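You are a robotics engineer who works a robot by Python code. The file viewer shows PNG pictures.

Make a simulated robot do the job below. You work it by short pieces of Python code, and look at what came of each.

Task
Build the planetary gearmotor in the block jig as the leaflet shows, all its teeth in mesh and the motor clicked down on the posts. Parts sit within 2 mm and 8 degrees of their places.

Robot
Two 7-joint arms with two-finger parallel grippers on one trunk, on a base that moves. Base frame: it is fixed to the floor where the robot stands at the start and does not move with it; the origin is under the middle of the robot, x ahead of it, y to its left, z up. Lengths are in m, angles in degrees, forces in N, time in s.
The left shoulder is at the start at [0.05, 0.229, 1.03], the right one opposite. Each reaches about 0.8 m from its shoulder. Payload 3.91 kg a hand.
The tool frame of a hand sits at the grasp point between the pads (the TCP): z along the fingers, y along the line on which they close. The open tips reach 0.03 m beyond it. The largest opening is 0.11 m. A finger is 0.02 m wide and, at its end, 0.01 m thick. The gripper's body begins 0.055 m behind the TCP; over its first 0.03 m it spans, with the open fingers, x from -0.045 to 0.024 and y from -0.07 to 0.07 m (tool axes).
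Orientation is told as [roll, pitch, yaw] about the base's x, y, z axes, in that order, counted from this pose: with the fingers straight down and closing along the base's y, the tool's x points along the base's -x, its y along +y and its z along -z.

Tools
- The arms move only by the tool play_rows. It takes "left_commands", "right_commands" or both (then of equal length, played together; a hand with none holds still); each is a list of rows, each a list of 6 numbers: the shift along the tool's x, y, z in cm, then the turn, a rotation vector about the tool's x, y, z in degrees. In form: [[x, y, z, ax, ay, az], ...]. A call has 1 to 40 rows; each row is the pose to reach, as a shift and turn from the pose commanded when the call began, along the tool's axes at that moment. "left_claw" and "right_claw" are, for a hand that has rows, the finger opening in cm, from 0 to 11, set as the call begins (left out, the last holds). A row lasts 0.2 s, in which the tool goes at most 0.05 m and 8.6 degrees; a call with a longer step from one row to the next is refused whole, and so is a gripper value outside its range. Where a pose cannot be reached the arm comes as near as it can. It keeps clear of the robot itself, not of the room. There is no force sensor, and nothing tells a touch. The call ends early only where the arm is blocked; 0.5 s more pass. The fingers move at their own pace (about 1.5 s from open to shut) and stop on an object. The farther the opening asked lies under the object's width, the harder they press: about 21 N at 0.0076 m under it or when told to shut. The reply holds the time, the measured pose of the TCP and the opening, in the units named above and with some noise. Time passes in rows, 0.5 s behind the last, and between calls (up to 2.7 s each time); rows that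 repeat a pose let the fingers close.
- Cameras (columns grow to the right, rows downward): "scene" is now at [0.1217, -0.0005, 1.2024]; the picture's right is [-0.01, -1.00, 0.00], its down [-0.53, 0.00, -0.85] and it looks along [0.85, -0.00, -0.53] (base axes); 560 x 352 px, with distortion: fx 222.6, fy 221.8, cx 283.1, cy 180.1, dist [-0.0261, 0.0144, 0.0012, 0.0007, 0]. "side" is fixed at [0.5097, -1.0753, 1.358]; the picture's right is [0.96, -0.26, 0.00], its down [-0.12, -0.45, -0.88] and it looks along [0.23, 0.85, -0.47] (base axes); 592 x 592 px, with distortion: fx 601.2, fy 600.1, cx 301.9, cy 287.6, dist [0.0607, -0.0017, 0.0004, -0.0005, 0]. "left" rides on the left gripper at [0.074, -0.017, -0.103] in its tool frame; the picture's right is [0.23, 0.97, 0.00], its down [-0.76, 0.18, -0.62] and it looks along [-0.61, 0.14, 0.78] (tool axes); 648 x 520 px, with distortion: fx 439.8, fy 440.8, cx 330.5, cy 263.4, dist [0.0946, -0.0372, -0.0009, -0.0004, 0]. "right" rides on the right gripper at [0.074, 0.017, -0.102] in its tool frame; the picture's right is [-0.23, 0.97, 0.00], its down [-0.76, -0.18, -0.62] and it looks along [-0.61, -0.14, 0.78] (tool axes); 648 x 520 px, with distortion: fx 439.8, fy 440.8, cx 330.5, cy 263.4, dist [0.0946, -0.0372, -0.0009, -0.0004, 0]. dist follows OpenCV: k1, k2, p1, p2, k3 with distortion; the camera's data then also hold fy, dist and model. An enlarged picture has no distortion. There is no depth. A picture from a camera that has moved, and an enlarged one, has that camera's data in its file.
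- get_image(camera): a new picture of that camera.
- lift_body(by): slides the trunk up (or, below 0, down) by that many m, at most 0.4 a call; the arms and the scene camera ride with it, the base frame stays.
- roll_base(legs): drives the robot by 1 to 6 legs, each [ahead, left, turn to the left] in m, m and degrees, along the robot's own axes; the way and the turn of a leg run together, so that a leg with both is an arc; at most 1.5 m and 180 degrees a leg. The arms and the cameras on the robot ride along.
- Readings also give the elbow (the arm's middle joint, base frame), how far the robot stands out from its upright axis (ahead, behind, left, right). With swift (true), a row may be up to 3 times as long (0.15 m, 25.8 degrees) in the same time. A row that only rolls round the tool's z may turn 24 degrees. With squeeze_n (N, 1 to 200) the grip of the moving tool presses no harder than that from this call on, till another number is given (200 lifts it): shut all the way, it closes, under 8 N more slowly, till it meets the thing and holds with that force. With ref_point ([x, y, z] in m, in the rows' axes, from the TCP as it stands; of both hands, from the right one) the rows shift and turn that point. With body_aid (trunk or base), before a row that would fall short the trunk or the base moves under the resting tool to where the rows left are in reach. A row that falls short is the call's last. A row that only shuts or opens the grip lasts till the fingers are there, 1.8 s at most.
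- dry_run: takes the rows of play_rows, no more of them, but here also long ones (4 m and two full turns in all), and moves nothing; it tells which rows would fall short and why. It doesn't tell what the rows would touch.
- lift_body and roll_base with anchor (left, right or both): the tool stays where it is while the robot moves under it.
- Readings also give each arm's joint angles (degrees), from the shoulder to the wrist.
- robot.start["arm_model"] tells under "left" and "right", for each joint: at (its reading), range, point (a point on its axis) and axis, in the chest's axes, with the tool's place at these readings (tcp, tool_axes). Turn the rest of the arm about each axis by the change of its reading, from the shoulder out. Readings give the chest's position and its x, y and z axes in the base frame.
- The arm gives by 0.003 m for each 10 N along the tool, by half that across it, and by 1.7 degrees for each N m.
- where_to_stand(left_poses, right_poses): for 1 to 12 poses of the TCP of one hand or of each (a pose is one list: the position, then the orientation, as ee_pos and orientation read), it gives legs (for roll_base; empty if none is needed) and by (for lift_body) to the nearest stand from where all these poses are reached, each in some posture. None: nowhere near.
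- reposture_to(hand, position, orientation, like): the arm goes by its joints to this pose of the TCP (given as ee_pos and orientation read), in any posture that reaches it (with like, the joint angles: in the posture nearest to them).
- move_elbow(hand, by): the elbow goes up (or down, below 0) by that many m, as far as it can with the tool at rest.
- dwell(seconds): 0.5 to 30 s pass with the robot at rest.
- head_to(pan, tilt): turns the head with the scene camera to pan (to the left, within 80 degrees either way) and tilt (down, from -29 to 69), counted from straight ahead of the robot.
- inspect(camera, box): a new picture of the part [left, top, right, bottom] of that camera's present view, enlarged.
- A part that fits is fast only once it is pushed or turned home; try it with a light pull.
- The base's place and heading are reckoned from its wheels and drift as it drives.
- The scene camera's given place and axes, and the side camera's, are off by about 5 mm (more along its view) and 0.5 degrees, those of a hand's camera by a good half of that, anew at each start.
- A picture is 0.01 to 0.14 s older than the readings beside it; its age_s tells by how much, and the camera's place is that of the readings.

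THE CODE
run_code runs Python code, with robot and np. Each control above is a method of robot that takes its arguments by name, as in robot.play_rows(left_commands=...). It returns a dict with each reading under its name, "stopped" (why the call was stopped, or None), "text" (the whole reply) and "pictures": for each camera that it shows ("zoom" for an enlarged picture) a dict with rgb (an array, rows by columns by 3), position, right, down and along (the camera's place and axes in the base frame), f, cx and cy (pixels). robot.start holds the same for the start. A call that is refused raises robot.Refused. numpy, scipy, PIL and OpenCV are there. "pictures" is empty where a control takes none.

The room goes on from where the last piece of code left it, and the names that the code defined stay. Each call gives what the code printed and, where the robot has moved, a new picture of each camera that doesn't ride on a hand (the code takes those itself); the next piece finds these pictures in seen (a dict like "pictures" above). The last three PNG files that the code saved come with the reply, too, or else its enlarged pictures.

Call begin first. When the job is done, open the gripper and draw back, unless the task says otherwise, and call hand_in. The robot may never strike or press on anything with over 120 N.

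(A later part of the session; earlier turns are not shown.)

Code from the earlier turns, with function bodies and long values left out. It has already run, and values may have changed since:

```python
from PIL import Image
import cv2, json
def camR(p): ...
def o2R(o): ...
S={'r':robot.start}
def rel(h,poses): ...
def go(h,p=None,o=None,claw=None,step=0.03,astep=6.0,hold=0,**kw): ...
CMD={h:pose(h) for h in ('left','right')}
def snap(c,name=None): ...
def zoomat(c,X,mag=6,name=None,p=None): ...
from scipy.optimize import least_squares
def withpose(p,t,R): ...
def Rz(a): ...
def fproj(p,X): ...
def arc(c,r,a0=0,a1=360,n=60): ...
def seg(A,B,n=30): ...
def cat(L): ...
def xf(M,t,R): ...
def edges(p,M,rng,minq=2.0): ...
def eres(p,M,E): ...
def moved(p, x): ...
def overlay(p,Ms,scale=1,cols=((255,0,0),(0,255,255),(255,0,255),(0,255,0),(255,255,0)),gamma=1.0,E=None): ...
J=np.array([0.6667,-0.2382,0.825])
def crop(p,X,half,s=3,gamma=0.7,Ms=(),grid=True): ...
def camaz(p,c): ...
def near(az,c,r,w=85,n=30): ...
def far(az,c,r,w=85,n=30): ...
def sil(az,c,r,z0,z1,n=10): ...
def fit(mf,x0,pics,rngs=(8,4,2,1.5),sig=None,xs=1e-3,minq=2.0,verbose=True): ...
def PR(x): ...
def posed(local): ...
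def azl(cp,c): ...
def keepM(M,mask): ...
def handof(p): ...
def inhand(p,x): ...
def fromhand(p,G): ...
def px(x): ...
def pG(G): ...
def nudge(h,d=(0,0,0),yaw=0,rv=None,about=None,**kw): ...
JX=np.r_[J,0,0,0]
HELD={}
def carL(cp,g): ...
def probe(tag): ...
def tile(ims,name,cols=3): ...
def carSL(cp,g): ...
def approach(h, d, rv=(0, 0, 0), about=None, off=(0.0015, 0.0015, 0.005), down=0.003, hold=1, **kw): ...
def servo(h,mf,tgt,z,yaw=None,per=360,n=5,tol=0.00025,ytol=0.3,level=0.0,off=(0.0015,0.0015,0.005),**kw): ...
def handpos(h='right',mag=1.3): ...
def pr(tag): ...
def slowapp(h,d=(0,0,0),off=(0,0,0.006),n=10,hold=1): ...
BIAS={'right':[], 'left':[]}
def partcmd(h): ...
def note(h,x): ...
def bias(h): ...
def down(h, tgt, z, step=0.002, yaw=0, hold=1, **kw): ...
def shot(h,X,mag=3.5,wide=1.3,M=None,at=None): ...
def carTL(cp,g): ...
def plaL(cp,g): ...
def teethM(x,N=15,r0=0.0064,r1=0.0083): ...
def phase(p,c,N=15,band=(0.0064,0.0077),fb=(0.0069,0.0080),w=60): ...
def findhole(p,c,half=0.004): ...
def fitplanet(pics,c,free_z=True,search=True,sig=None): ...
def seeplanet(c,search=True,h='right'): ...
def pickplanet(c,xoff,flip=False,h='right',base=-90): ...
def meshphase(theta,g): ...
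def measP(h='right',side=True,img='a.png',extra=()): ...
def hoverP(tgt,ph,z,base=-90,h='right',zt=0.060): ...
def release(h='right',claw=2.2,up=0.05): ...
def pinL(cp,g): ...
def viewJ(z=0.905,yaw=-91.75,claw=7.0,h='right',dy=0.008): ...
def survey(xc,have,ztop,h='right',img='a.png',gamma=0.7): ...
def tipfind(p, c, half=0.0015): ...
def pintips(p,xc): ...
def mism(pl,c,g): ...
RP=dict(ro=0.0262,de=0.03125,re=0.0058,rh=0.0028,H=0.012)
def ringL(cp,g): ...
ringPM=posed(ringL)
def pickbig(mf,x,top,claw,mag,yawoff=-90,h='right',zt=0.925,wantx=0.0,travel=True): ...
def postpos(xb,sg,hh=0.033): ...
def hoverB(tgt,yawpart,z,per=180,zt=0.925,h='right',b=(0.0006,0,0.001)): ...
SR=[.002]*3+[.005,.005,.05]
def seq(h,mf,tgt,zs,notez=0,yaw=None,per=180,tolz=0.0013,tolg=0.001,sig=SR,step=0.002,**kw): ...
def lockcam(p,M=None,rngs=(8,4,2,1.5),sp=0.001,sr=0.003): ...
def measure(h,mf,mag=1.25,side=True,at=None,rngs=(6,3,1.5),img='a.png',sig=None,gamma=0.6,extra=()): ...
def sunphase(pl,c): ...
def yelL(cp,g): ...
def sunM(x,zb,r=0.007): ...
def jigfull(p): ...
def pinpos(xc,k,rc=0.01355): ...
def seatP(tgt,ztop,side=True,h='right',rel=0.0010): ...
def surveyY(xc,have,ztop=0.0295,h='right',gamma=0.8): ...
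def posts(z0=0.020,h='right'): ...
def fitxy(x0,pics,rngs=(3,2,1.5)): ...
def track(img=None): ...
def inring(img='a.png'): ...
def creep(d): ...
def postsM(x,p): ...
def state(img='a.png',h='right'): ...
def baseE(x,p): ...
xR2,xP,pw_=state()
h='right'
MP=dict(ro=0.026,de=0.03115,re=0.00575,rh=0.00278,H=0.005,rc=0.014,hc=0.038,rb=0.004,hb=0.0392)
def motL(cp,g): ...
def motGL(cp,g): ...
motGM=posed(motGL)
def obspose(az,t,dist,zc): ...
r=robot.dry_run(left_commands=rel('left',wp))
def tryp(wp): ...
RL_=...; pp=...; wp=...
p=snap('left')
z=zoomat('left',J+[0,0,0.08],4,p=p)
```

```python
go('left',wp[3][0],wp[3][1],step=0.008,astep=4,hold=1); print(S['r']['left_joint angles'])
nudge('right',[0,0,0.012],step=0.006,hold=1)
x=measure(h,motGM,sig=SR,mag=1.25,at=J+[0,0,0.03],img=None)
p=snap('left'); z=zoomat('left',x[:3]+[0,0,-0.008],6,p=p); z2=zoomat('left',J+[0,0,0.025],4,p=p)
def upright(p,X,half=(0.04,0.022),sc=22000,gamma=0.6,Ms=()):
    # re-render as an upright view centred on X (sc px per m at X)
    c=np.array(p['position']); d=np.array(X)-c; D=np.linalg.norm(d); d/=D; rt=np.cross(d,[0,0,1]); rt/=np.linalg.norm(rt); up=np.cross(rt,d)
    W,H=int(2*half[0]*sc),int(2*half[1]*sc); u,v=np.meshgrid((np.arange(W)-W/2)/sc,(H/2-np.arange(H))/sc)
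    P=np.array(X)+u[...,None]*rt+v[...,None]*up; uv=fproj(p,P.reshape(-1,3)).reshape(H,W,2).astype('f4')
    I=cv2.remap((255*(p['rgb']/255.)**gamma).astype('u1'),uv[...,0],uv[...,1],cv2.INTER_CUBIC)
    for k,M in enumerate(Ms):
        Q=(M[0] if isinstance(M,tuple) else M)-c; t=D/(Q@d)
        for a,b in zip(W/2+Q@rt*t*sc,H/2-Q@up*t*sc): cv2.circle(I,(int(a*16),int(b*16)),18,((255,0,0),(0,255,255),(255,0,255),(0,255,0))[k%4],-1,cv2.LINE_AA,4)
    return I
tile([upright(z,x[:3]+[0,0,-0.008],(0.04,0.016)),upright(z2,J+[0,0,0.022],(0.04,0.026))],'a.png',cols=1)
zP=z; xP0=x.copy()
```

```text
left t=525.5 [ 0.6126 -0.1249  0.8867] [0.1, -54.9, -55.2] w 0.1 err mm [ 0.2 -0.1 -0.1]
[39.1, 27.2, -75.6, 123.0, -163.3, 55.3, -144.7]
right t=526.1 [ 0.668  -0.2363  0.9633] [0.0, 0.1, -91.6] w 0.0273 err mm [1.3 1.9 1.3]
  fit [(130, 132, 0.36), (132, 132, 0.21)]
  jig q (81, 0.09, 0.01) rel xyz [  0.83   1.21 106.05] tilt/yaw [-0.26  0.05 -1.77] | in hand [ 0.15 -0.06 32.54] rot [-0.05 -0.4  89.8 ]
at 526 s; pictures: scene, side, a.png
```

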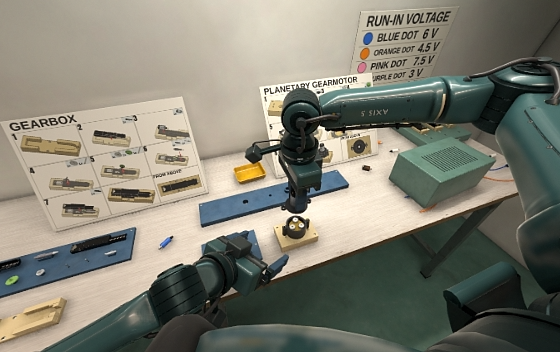

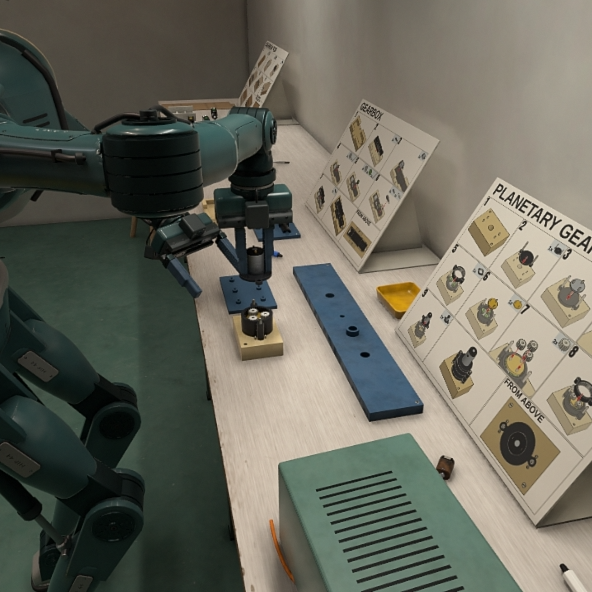

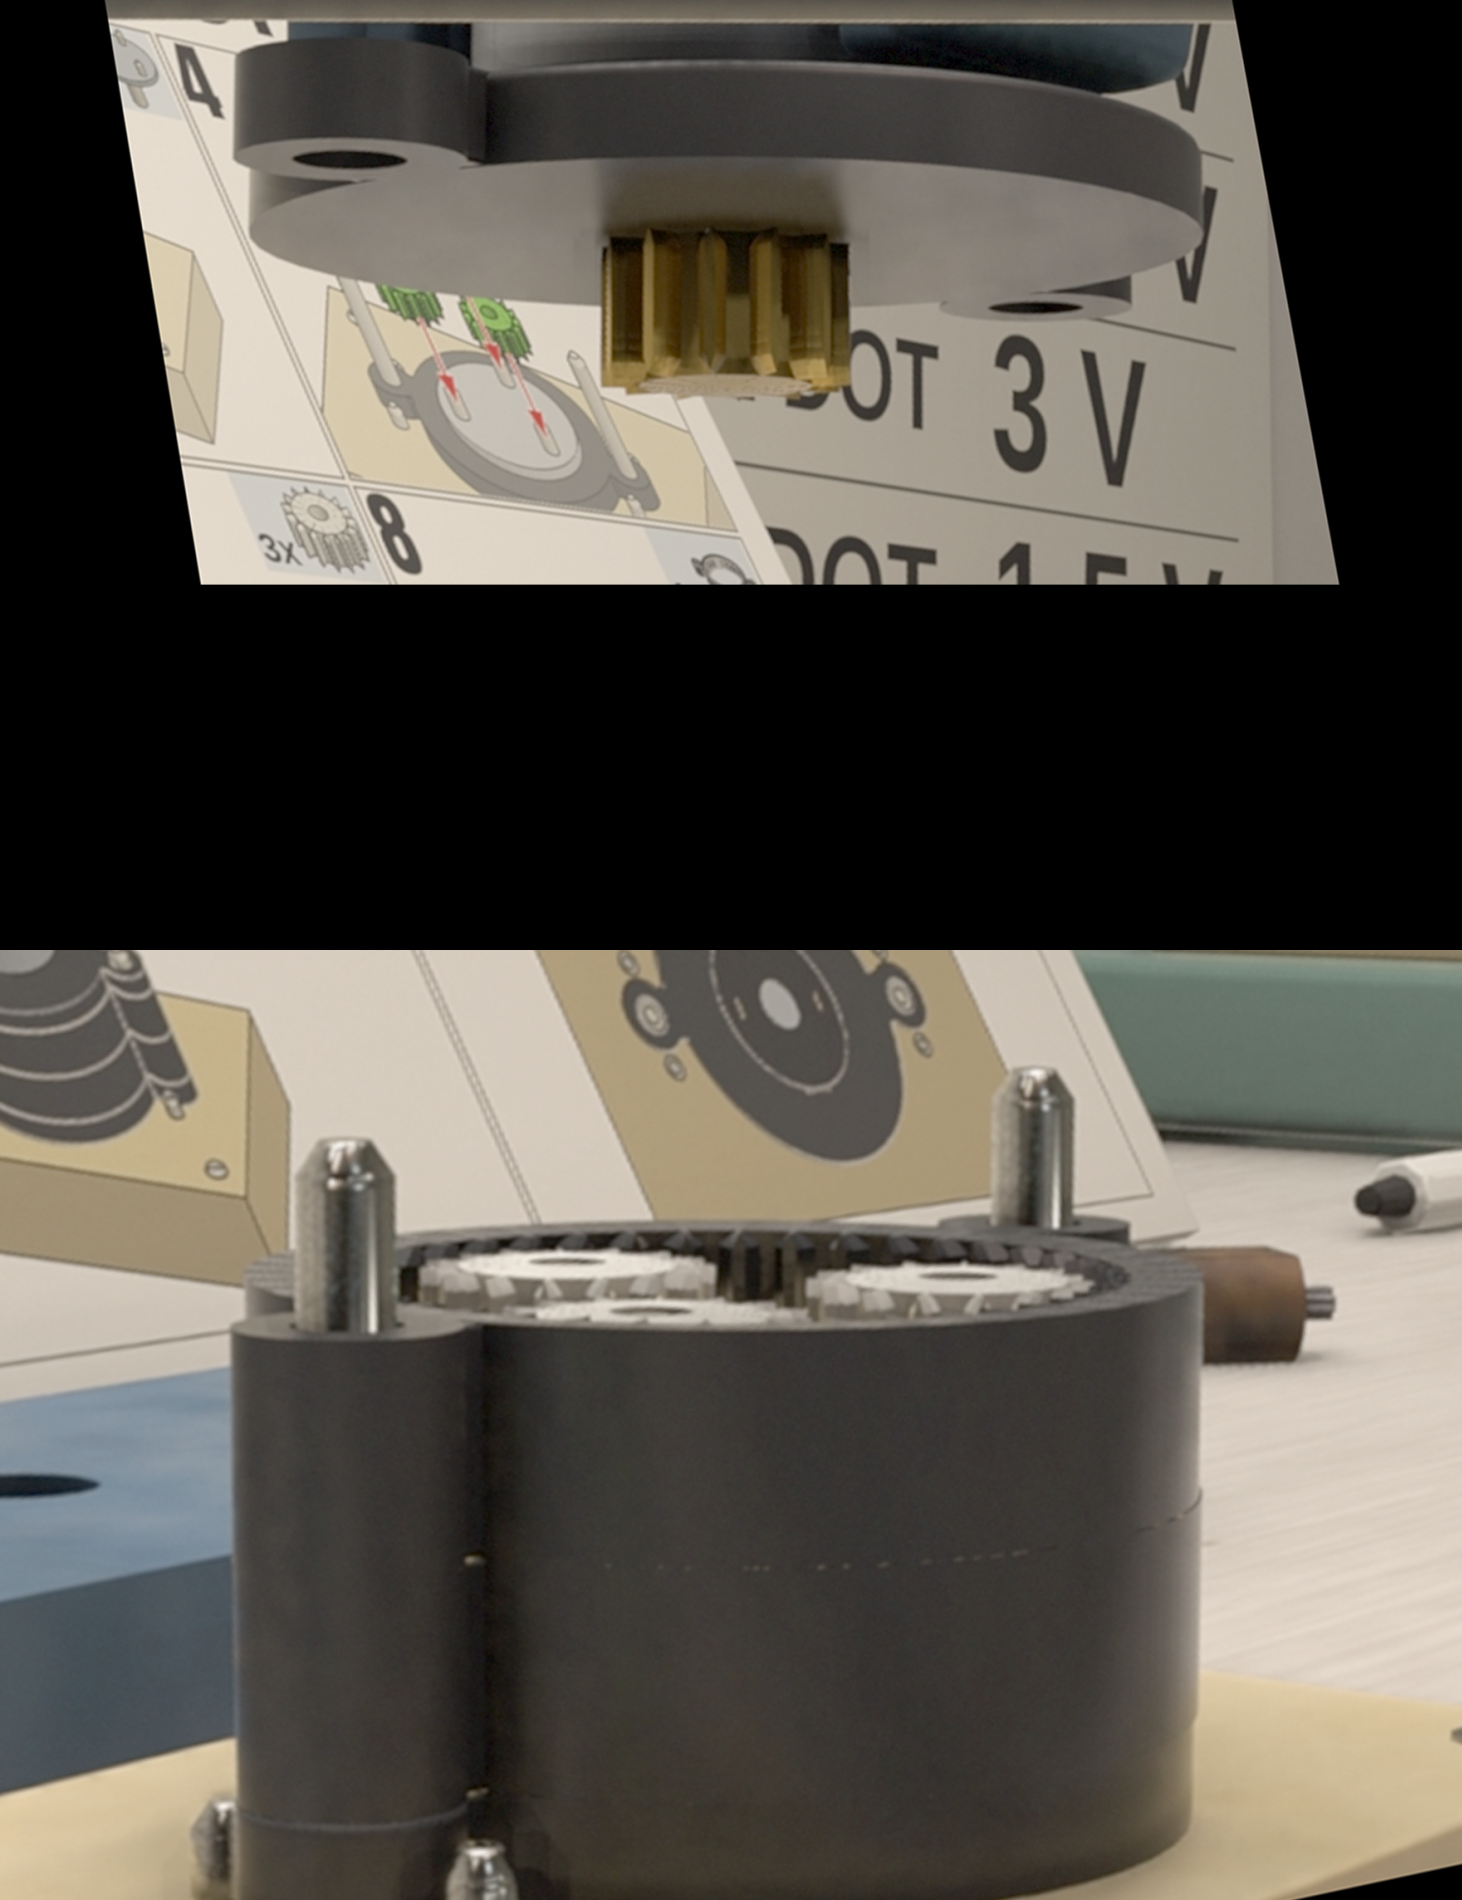

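```python
def ringSL(cp,g):
    o=np.zeros(3); az=azl(cp,o); ro=RP['ro']; e=np.array([0,RP['de'],0]); ae=azl(cp,e); af=azl(cp,-e)
    def vs(c,r,a,z0,z1,n): q=c+r*np.array([np.cos(np.radians(a)),np.sin(np.radians(a)),0]); return seg(q+[0,0,z0],q+[0,0,z1],n)
    return cat([arc(o,ro,az-15,az+65,30),arc(o,ro,az+180-12,az+180+35,20),vs(o,ro,az+84,-0.0105,-0.0045,16),vs(e,RP['re'],ae-88.5,-0.011,-0.001,20),near(ae,e,RP['re'],50,10),vs(-e,RP['re'],af+88.8,-0.0012,-0.0002,5)])
ringSM=posed(ringSL)
def lockleft(p,xr=None,q0=None,rngs=(16,8,4,2)):
    xr=xR2 if xr is None else xr
    if q0 is not None: p=withpose(p,*q0)
    x=np.zeros(6); M=ringSM(xr,p)
    for rng in rngs:
        E=edges(moved(p,x),M,rng,1)
        s=least_squares(lambda x:np.r_[eres(moved(p,x),M,E),x[:3]/0.0005,x[3:]/0.004],x,loss='cauchy',f_scale=max(rng/4,0.4),x_scale=[1e-3]*3+[1e-2]*3); x=s.x
    q=moved(p,x); print('  left lock',np.round(x[:3]*1000,2),np.round(np.degrees(x[3:]),3),round(float(np.median(np.abs(s.fun[:-6]))),2)); return q
def postsM2(x,p):
    L=[]
    for sg in (1,-1):
        c=np.r_[x[:2],0]+Rz(np.degrees(x[2]))@[0,sg*0.03115,0]; az=camaz(p,c)
        L+=[sil(az,c,0.0025,J[2]+0.0315,J[2]+0.037,14),far(az,[c[0],c[1],J[2]+x[3]],0.0012,50,6)]
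    return cat(L)
zl=lockleft(zoomat('left',J+[0,0,0.030],4.5)); QL=(zl['position'],camR(zl))
s=zoomat('side',J+[0,0,0.028],6)
xp=fit(postsM2,[J[0]+0.0004,J[1]-0.0008,np.radians(-1.75),0.0396],[zl,s],rngs=(6,3,1.5),sig=[.001,.001,.02,.001],minq=1)
print('posts',(xp[:2]-J[:2])*1000,np.degrees(xp[2]),xp[3]*1000)
xr=fit(ringPM,xR2,[s],rngs=(3,1.5),sig=[.001,.001,1e-5,1e-5,1e-5,.02],minq=1); print(px(xr-JX))
tile([upright(zl,J+[0,0,0.028],(0.033,0.016),sc=28000,Ms=[ringSM(xR2,zl),postsM2(xp,zl)]),crop(s,J+[0,0,0.025],0.04,3,0.6,[ringPM(xr,s),postsM2(xp,s)])],'a.png',cols=1)
```

```text
left lock [-0.89  0.41 -3.42] [-0.691 -0.5   -0.002] 0.15
  fit [(65, 68, 0.31), (68, 68, 0.52)]
posts [ 0.3711 -0.4584] -1.6792367644992898 39.14180163394451
  fit [(218, 232, 0.16)]
xyz [ 0.48 -1.02 30.47] tilt/yaw [-0.08 -0.01 -1.97]
at 526 s; pictures: a.png
```

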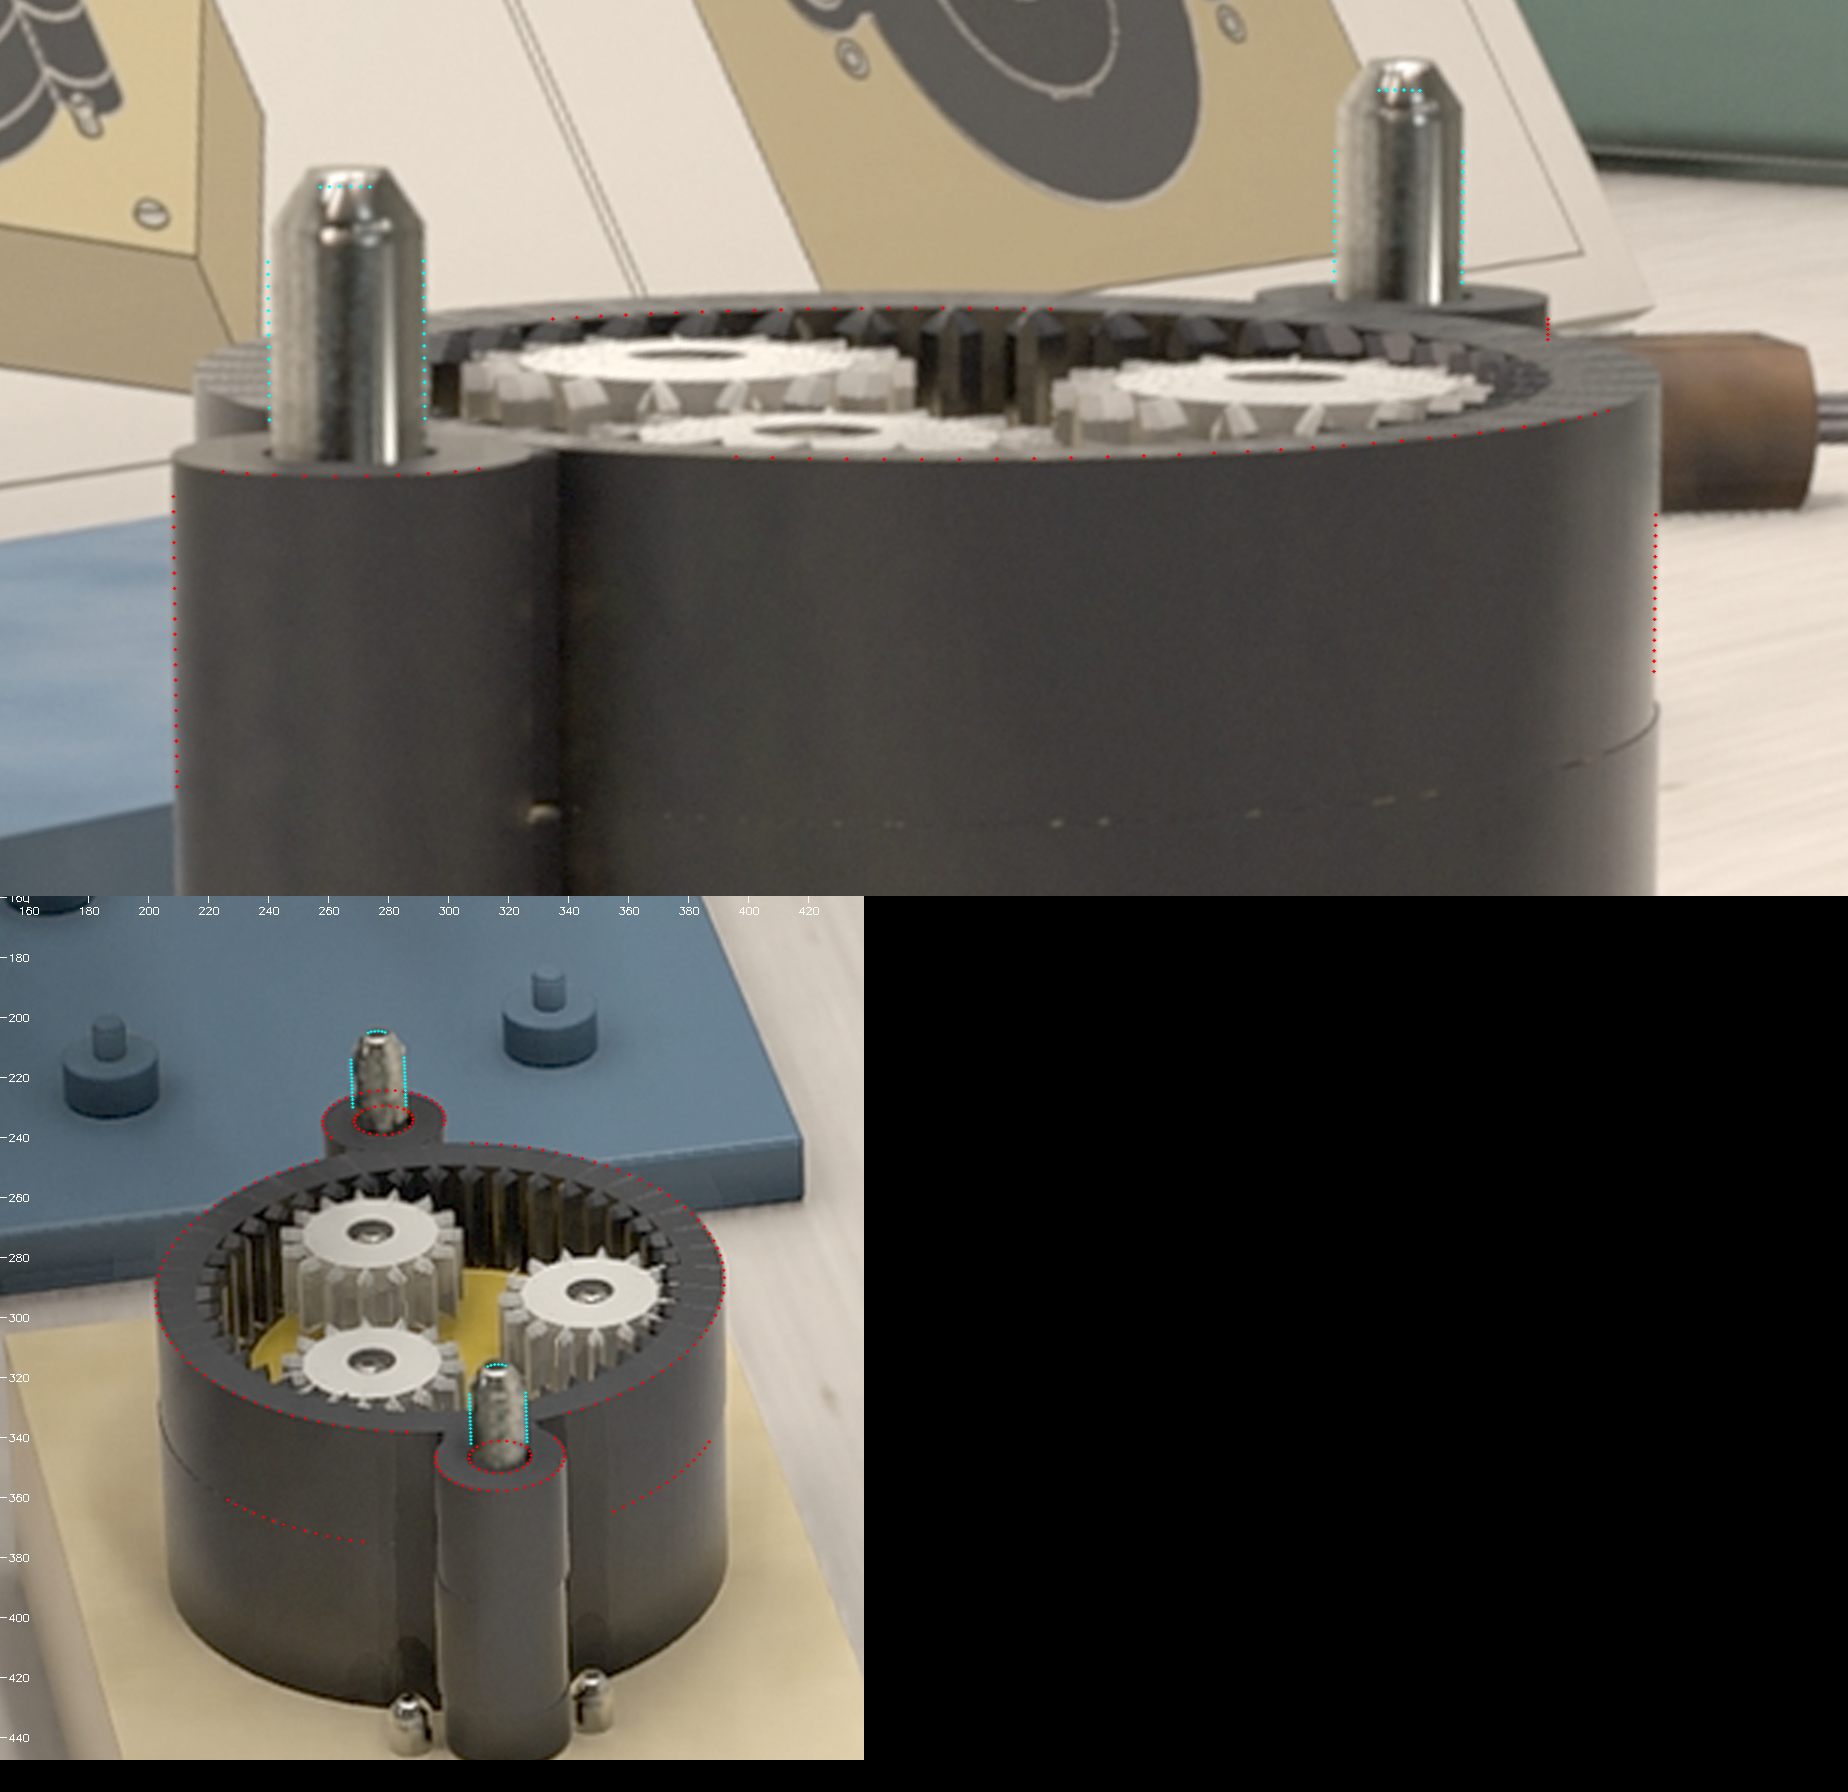

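```python
z0=zoomat('left',J+[0,0,0.030],4.5)
zl=lockleft(z0,rngs=(4,3,2,1.5)); QL=(zl['position'],camR(zl))
xp=fit(postsM2,[J[0]+0.0004,J[1]-0.0008,np.radians(-1.75),0.0396],[zl,s],rngs=(3,2,1.5),sig=[.001,.001,.02,.001],minq=1)
print('posts',(xp[:2]-J[:2])*1000,np.degrees(xp[2]),xp[3]*1000)
tile([upright(z0,J+[0,0,0.028],(0.033,0.016),sc=28000,Ms=[ringSM(xR2,z0)]),upright(zl,J+[0,0,0.028],(0.033,0.016),sc=28000,Ms=[ringSM(xR2,zl),postsM2(xp,zl)])],'a.png',cols=1)
```

```text
left lock [-0.05  0.18 -0.49] [-0.215  0.104 -0.097] 0.09
  fit [(67, 68, 0.34), (68, 68, 0.43)]
posts [ 0.3811 -0.452 ] -1.7006752739578528 39.54279134395428
at 526 s; pictures: a.png
```

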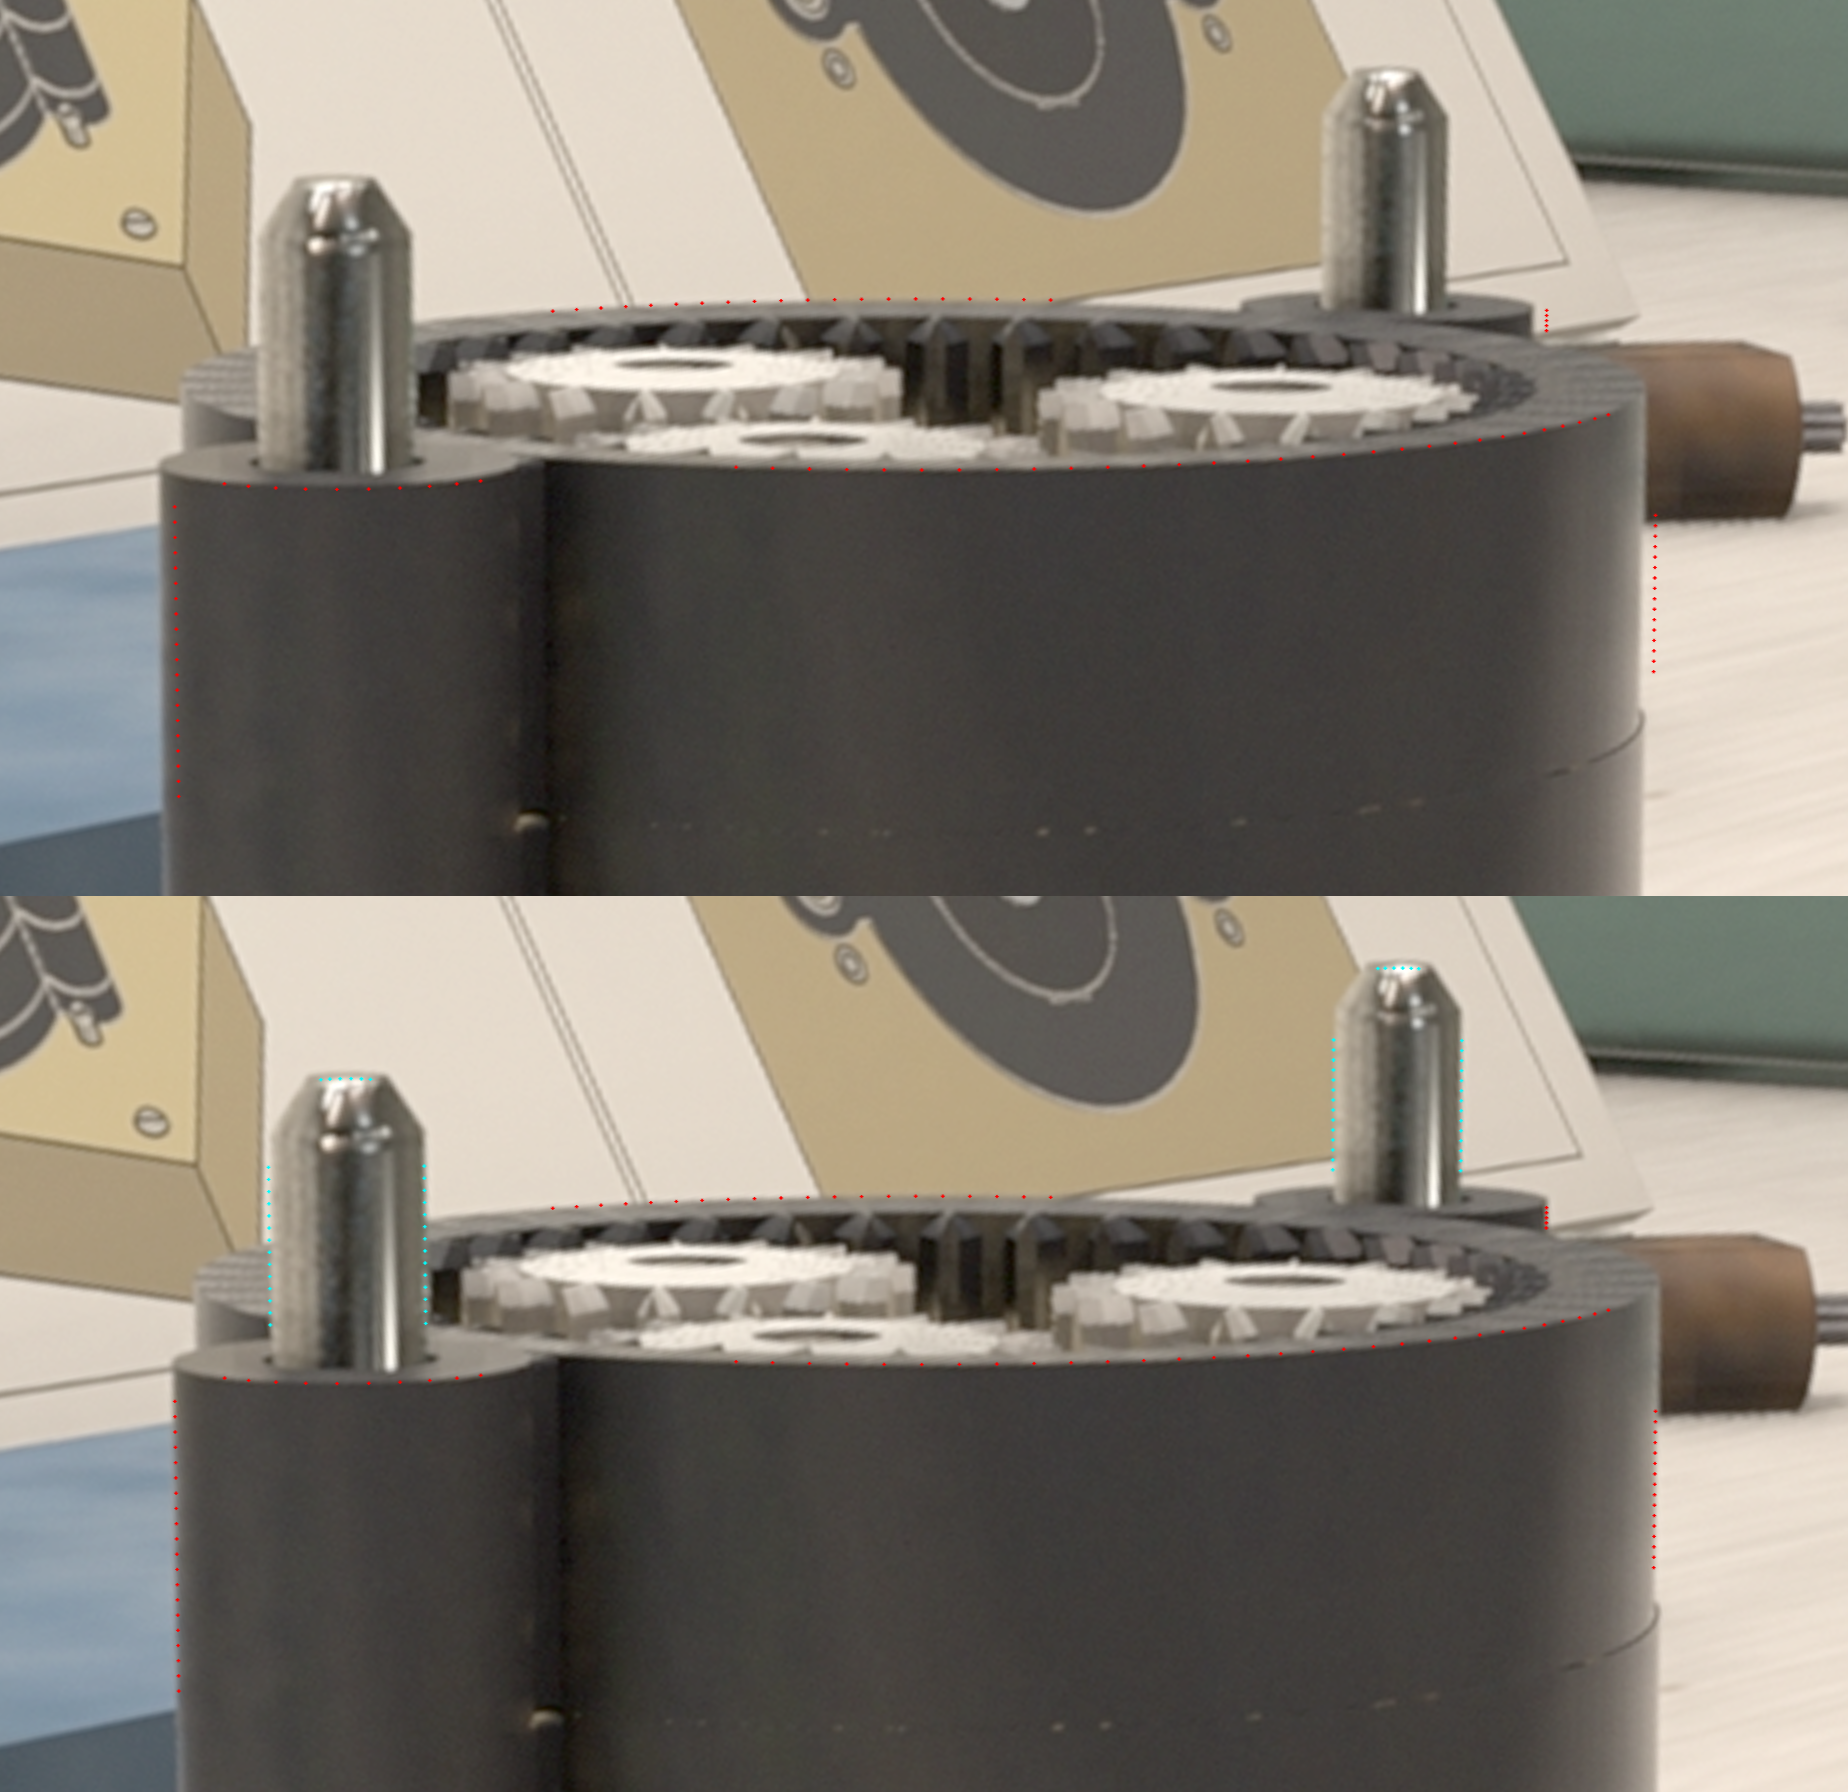

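```python
def motSL(cp,g):
    P=MP; o=np.zeros(3); az=azl(cp,o); b=np.array([0,0,-P['H']]); D=np.hypot(*cp[:2]); L=[]
    rt=np.array([-np.sin(np.radians(az)),np.cos(np.radians(az)),0]); fw=-np.r_[cp[:2]/D,0]
    L+=[arc(b,P['ro'],az-15,az+50,30),arc(o-[0,0,0.0002],P['ro']-0.0001,az-15,az+25,14)]
    for sg in (1,-1):
        best=None
        for c,r in ((o,P['ro']),(np.array([0,P['de'],0]),P['re']),(np.array([0,-P['de'],0]),P['re'])):
            a=azl(cp,c)+sg*np.degrees(np.arccos(r/np.hypot(*(cp-c)[:2]))); q=c+r*np.array([np.cos(np.radians(a)),np.sin(np.radians(a)),0])
            v=sg*(q@rt)/(D+q@fw)
            if best is None or v>best[0]: best=(v,q)
        L.append(seg(best[1]+[0,0,-0.0042],best[1]+[0,0,-0.001],14))
    return cat(L)
motSM=posed(motSL)
U35=np.array([np.cos(np.radians(35)),np.sin(np.radians(35))])
def pinM(x,ph=0,zb=0.0134): return xf(cat([seg(Rz(30*k+ph)@[0.0068,0,-zb],Rz(30*k+ph)@[0.0068,0,-zb+0.001],2) for k in range(12)]),x[:3],PR(x))
def m3(img='a.png',lz=4.5,zc=0.036):
    global QL
    x=measure(h,motGM,sig=SR,mag=1.25,at=J+[0,0,0.02],img=None); pics=S['pics']
    p=withpose(snap('left'),*QL); z=zoomat('left',J+[0,0,zc],lz,p=p)
    ring2=lambda xr,p: keepM(ringSM(xr,p),np.r_[np.ones(30,bool),np.zeros(20,bool),np.ones(46,bool),np.zeros(5,bool)])
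    z=withpose(z,*QL); M=ring2(xR2,z); y=np.zeros(6)
    for rng in (5,3,1.5):
        E=edges(moved(z,y),M,rng,1)
        y=least_squares(lambda y:np.r_[eres(moved(z,y),M,E),y[:3]/0.00005,y[3:]/0.002],y,loss='cauchy',f_scale=max(rng/4,0.4),x_scale=[1e-3]*3+[1e-2]*3).x
    z=moved(z,y)
    xl=fit(motSM,x,[z],rngs=(6,3,1.5),sig=[.001,.001,.001,.003,.003,1e-4],minq=1,verbose=False)
    print('  LEFT: lateral %.2f (hand+side %.2f)  top z %.2f tilt %s  lock %s'%((xl[:2]-J[:2])@U35*1000,(x[:2]-J[:2])@U35*1000,(xl[2]-J[2])*1000,np.round(np.degrees(xl[3:5]),2),np.round(np.degrees(y[3:]),3)))
    S['xl']=xl; S['zl']=z
    if img:
        top=upright(z,J+[0,0,zc],(0.04,0.016),sc=22000,Ms=[M,motSM(xl,z)])
        bot=np.hstack([cv2.resize(overlay(pics[0],[motGM(x,pics[0])],1.5,gamma=0.6),(880,706)),cv2.resize(crop(pics[1],J+[0,0,0.035],0.045,3,0.6,[motGM(x,pics[1])]),(880,706))])
        Image.fromarray(np.vstack([top,bot])).save(img)
    return x
HELD[h]=(np.array([0.00018,-0.00003,0.0325]),HELD[h][1])
T1=J[:2]+[0.00095,-0.0017]
hoverB(T1,-47.5,0.054,per=360,zt=0.94,b=(0.0006,0.0005,0.001))
print(S['r']['right_joint angles'])
x=m3(zc=0.04); note(h,x); print(bias(h)*1000)
```

```text
[92.0, 46.6, -103.8, 111.5, -93.1, 78.2, 22.8]
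  fit [(129, 132, 0.35), (122, 132, 0.28)]
  jig q (140, 0.09, 0.03) rel xyz [ 2.02 -1.8  54.58] tilt/yaw [  0.06   0.39 -47.75] | in hand [ 0.54  0.06 32.07] rot [-0.17 -0.14 89.51]
  LEFT: lateral 0.35 (hand+side 0.62)  top z 55.09 tilt [-0.54  0.41]  lock [ 0.004 -0.002  0.021]
[1.6688 0.4032 1.5783]
at 530 s; pictures: scene, side, a.png
```

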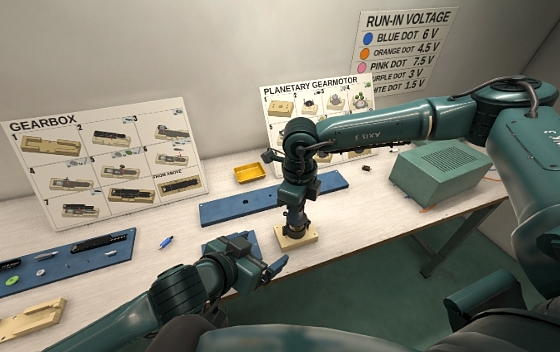

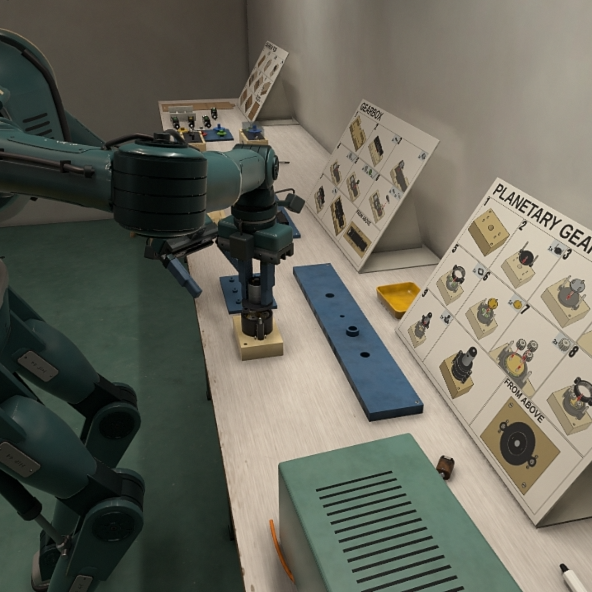

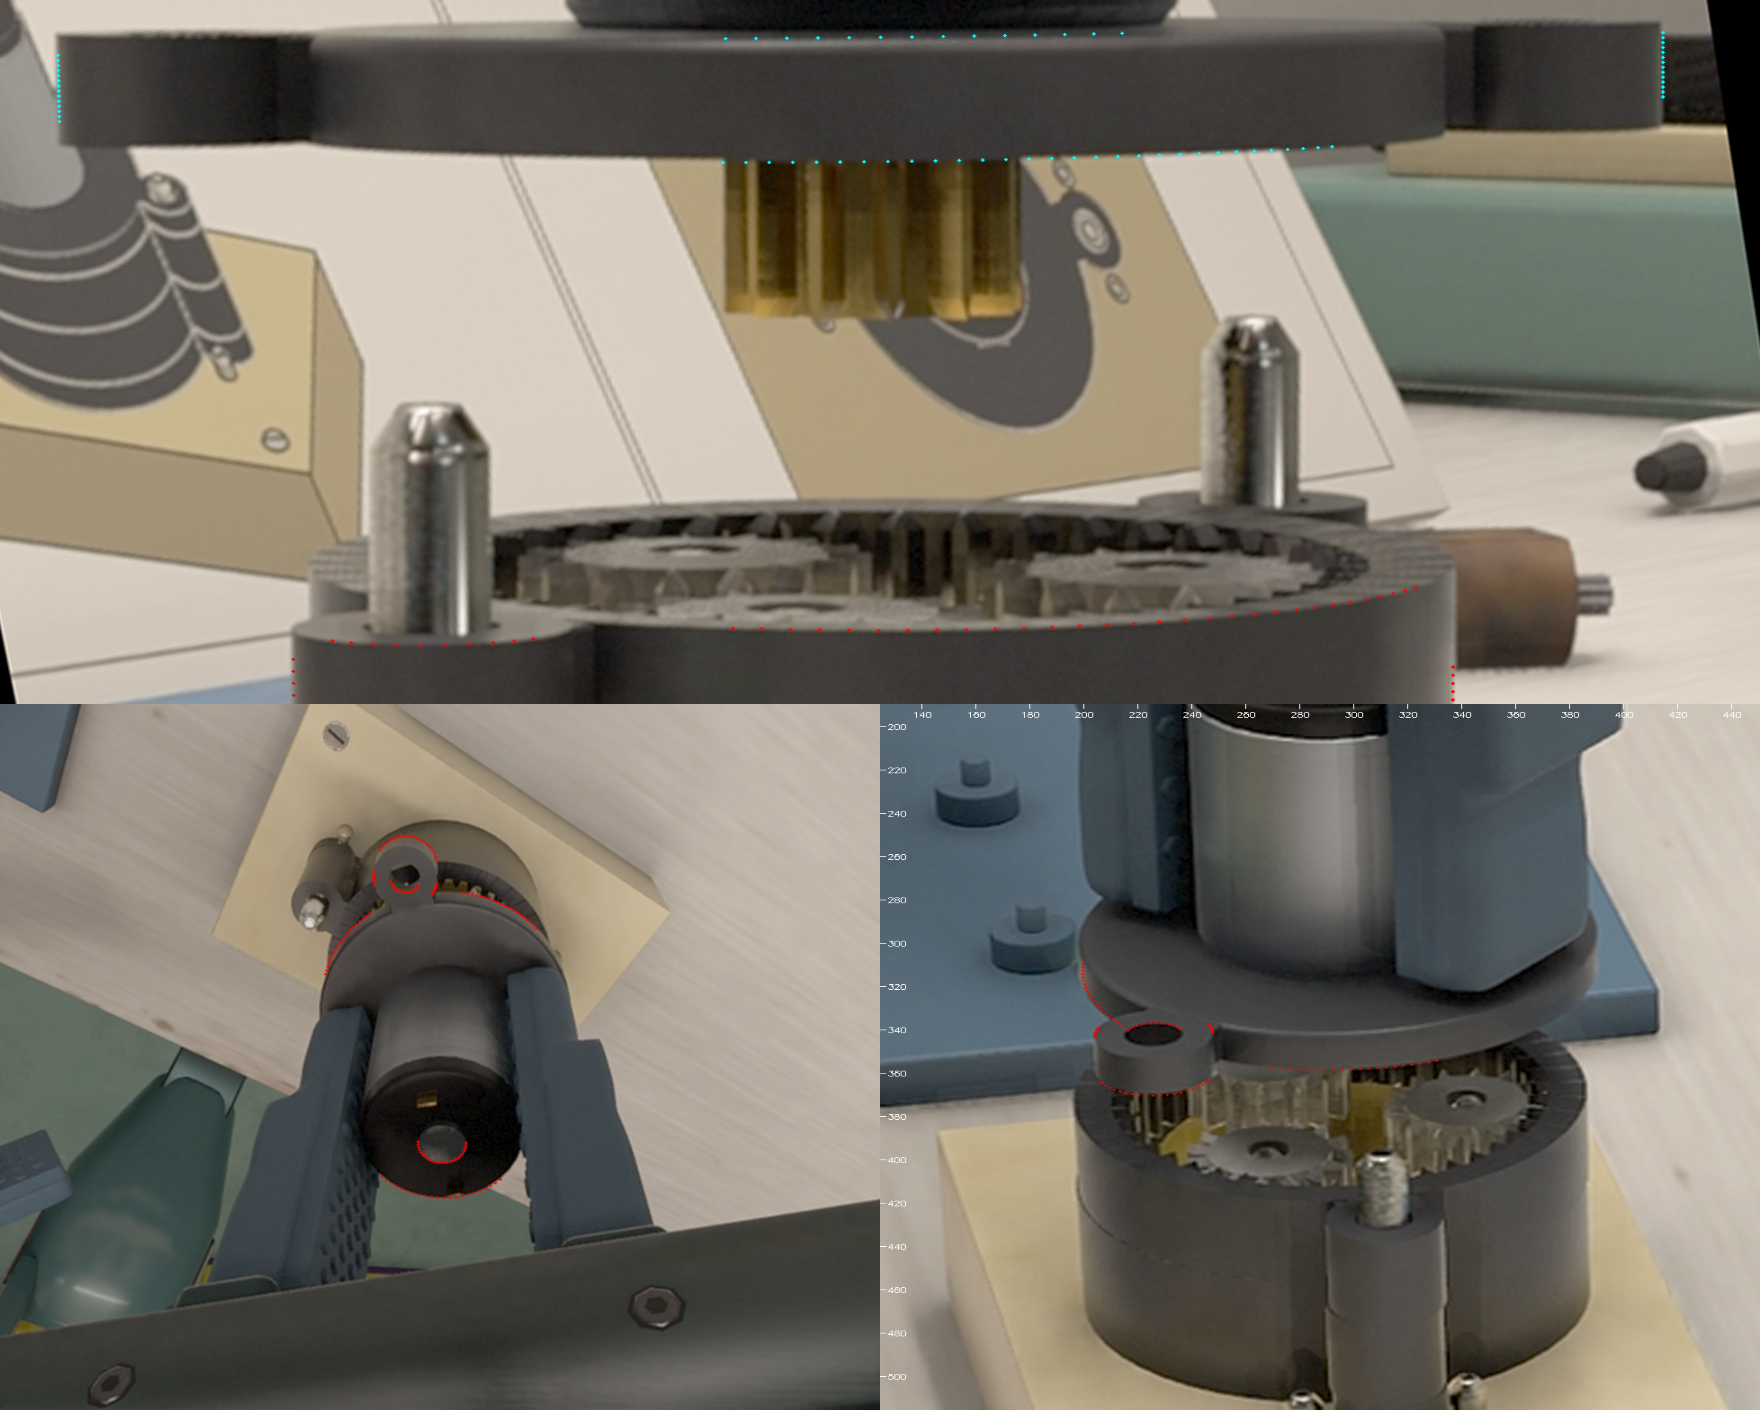

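```python
def m3(img='a.png',lz=4.5,zc=0.036):
    p=snap(h); z=zoomat(h,J+[0,0,0.02],1.25,p=p); zr=lockcam(z); x0=fromhand(zr,HELD[h]); s=zoomat('side',x0[:3],6)
    p=withpose(snap('left'),*QL); z=withpose(zoomat('left',J+[0,0,zc],lz,p=p),*QL)
    M=keepM(ringSM(xR2,z),np.r_[np.ones(30,bool),np.zeros(20,bool),np.ones(46,bool),np.zeros(5,bool)]); y=np.zeros(6)
    for rng in (5,3,1.5):
        E=edges(moved(z,y),M,rng,1)
        y=least_squares(lambda y:np.r_[eres(moved(z,y),M,E),y[:3]/0.00005,y[3:]/0.002],y,loss='cauchy',f_scale=max(rng/4,0.4),x_scale=[1e-3]*3+[1e-2]*3).x
    z=moved(z,y)
    mf=lambda x,p: motSM(x,p) if p['cam']=='left' else motGM(x,p)
    x=fit(mf,x0,[zr,s,z],rngs=(8,5,3,1.5),sig=SR,minq=1,verbose=False); G=inhand(zr,x)
    pb=x[:3]+PR(x)@[0,0,-0.013]
    print('  rel',px(x-JX),'| pinion end',np.round((pb-J)*1000,2),'|',pG(G),'| cmd z %.2f'%((partcmd(h)[2]-J[2])*1000),'lock',np.round(np.degrees(y[3:]),2))
    S['x']=x; S['G']=G; S['pics']=[zr,s,z]; S['pb']=pb
    if img:
        top=upright(z,J+[0,0,zc],(0.04,0.016),sc=22000,Ms=[M,motSM(x,z)])
        bot=np.hstack([cv2.resize(overlay(zr,[motGM(x,zr)],1.5,gamma=0.6),(880,706)),cv2.resize(crop(s,J+[0,0,0.035],0.045,3,0.6,[motGM(x,s)]),(880,706))])
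        Image.fromarray(np.vstack([top,bot])).save(img)
    return x
x=m3(zc=0.04,img=None); BIAS[h]=[]; note(h,x)
for zt_ in (0.050,0.047,0.0448):
    down(h,T1,zt_); x=m3(); note(h,x)
print(bias(h)*1000)
```

```text
rel xyz [ 1.8  -1.96 54.68] tilt/yaw [  0.05   1.13 -47.53] | pinion end [ 1.54 -1.95 41.68] | in hand [ 0.27  0.03 31.96] rot [-0.66 -0.7  89.73] | cmd z 53.00 lock [ 0.01 -0.    0.02]
  rel xyz [ 1.   -1.47 49.12] tilt/yaw [  0.36   1.06 -47.79] | pinion end [ 0.76 -1.39 36.12] | in hand [ 0.39 -0.06 32.05] rot [-0.74 -0.34 89.48] | cmd z 48.32 lock [0.01 0.   0.02]
  rel xyz [ 1.19 -1.43 47.37] tilt/yaw [  0.24   1.28 -47.75] | pinion end [ 0.9  -1.38 34.37] | in hand [ 0.35 -0.04 32.02] rot [-0.82 -0.53 89.51] | cmd z 45.76 lock [ 0.   -0.    0.02]
  rel xyz [ 1.06 -1.41 44.72] tilt/yaw [  0.27   0.9  -47.64] | pinion end [ 0.85 -1.35 31.72] | in hand [ 0.42  0.05 32.  ] rot [-0.63 -0.37 89.6 ] | cmd z 43.44 lock [ 0.01 -0.    0.02]
[1.5851 0.5198 1.343 ]
at 532 s; pictures: scene, side, a.png
```

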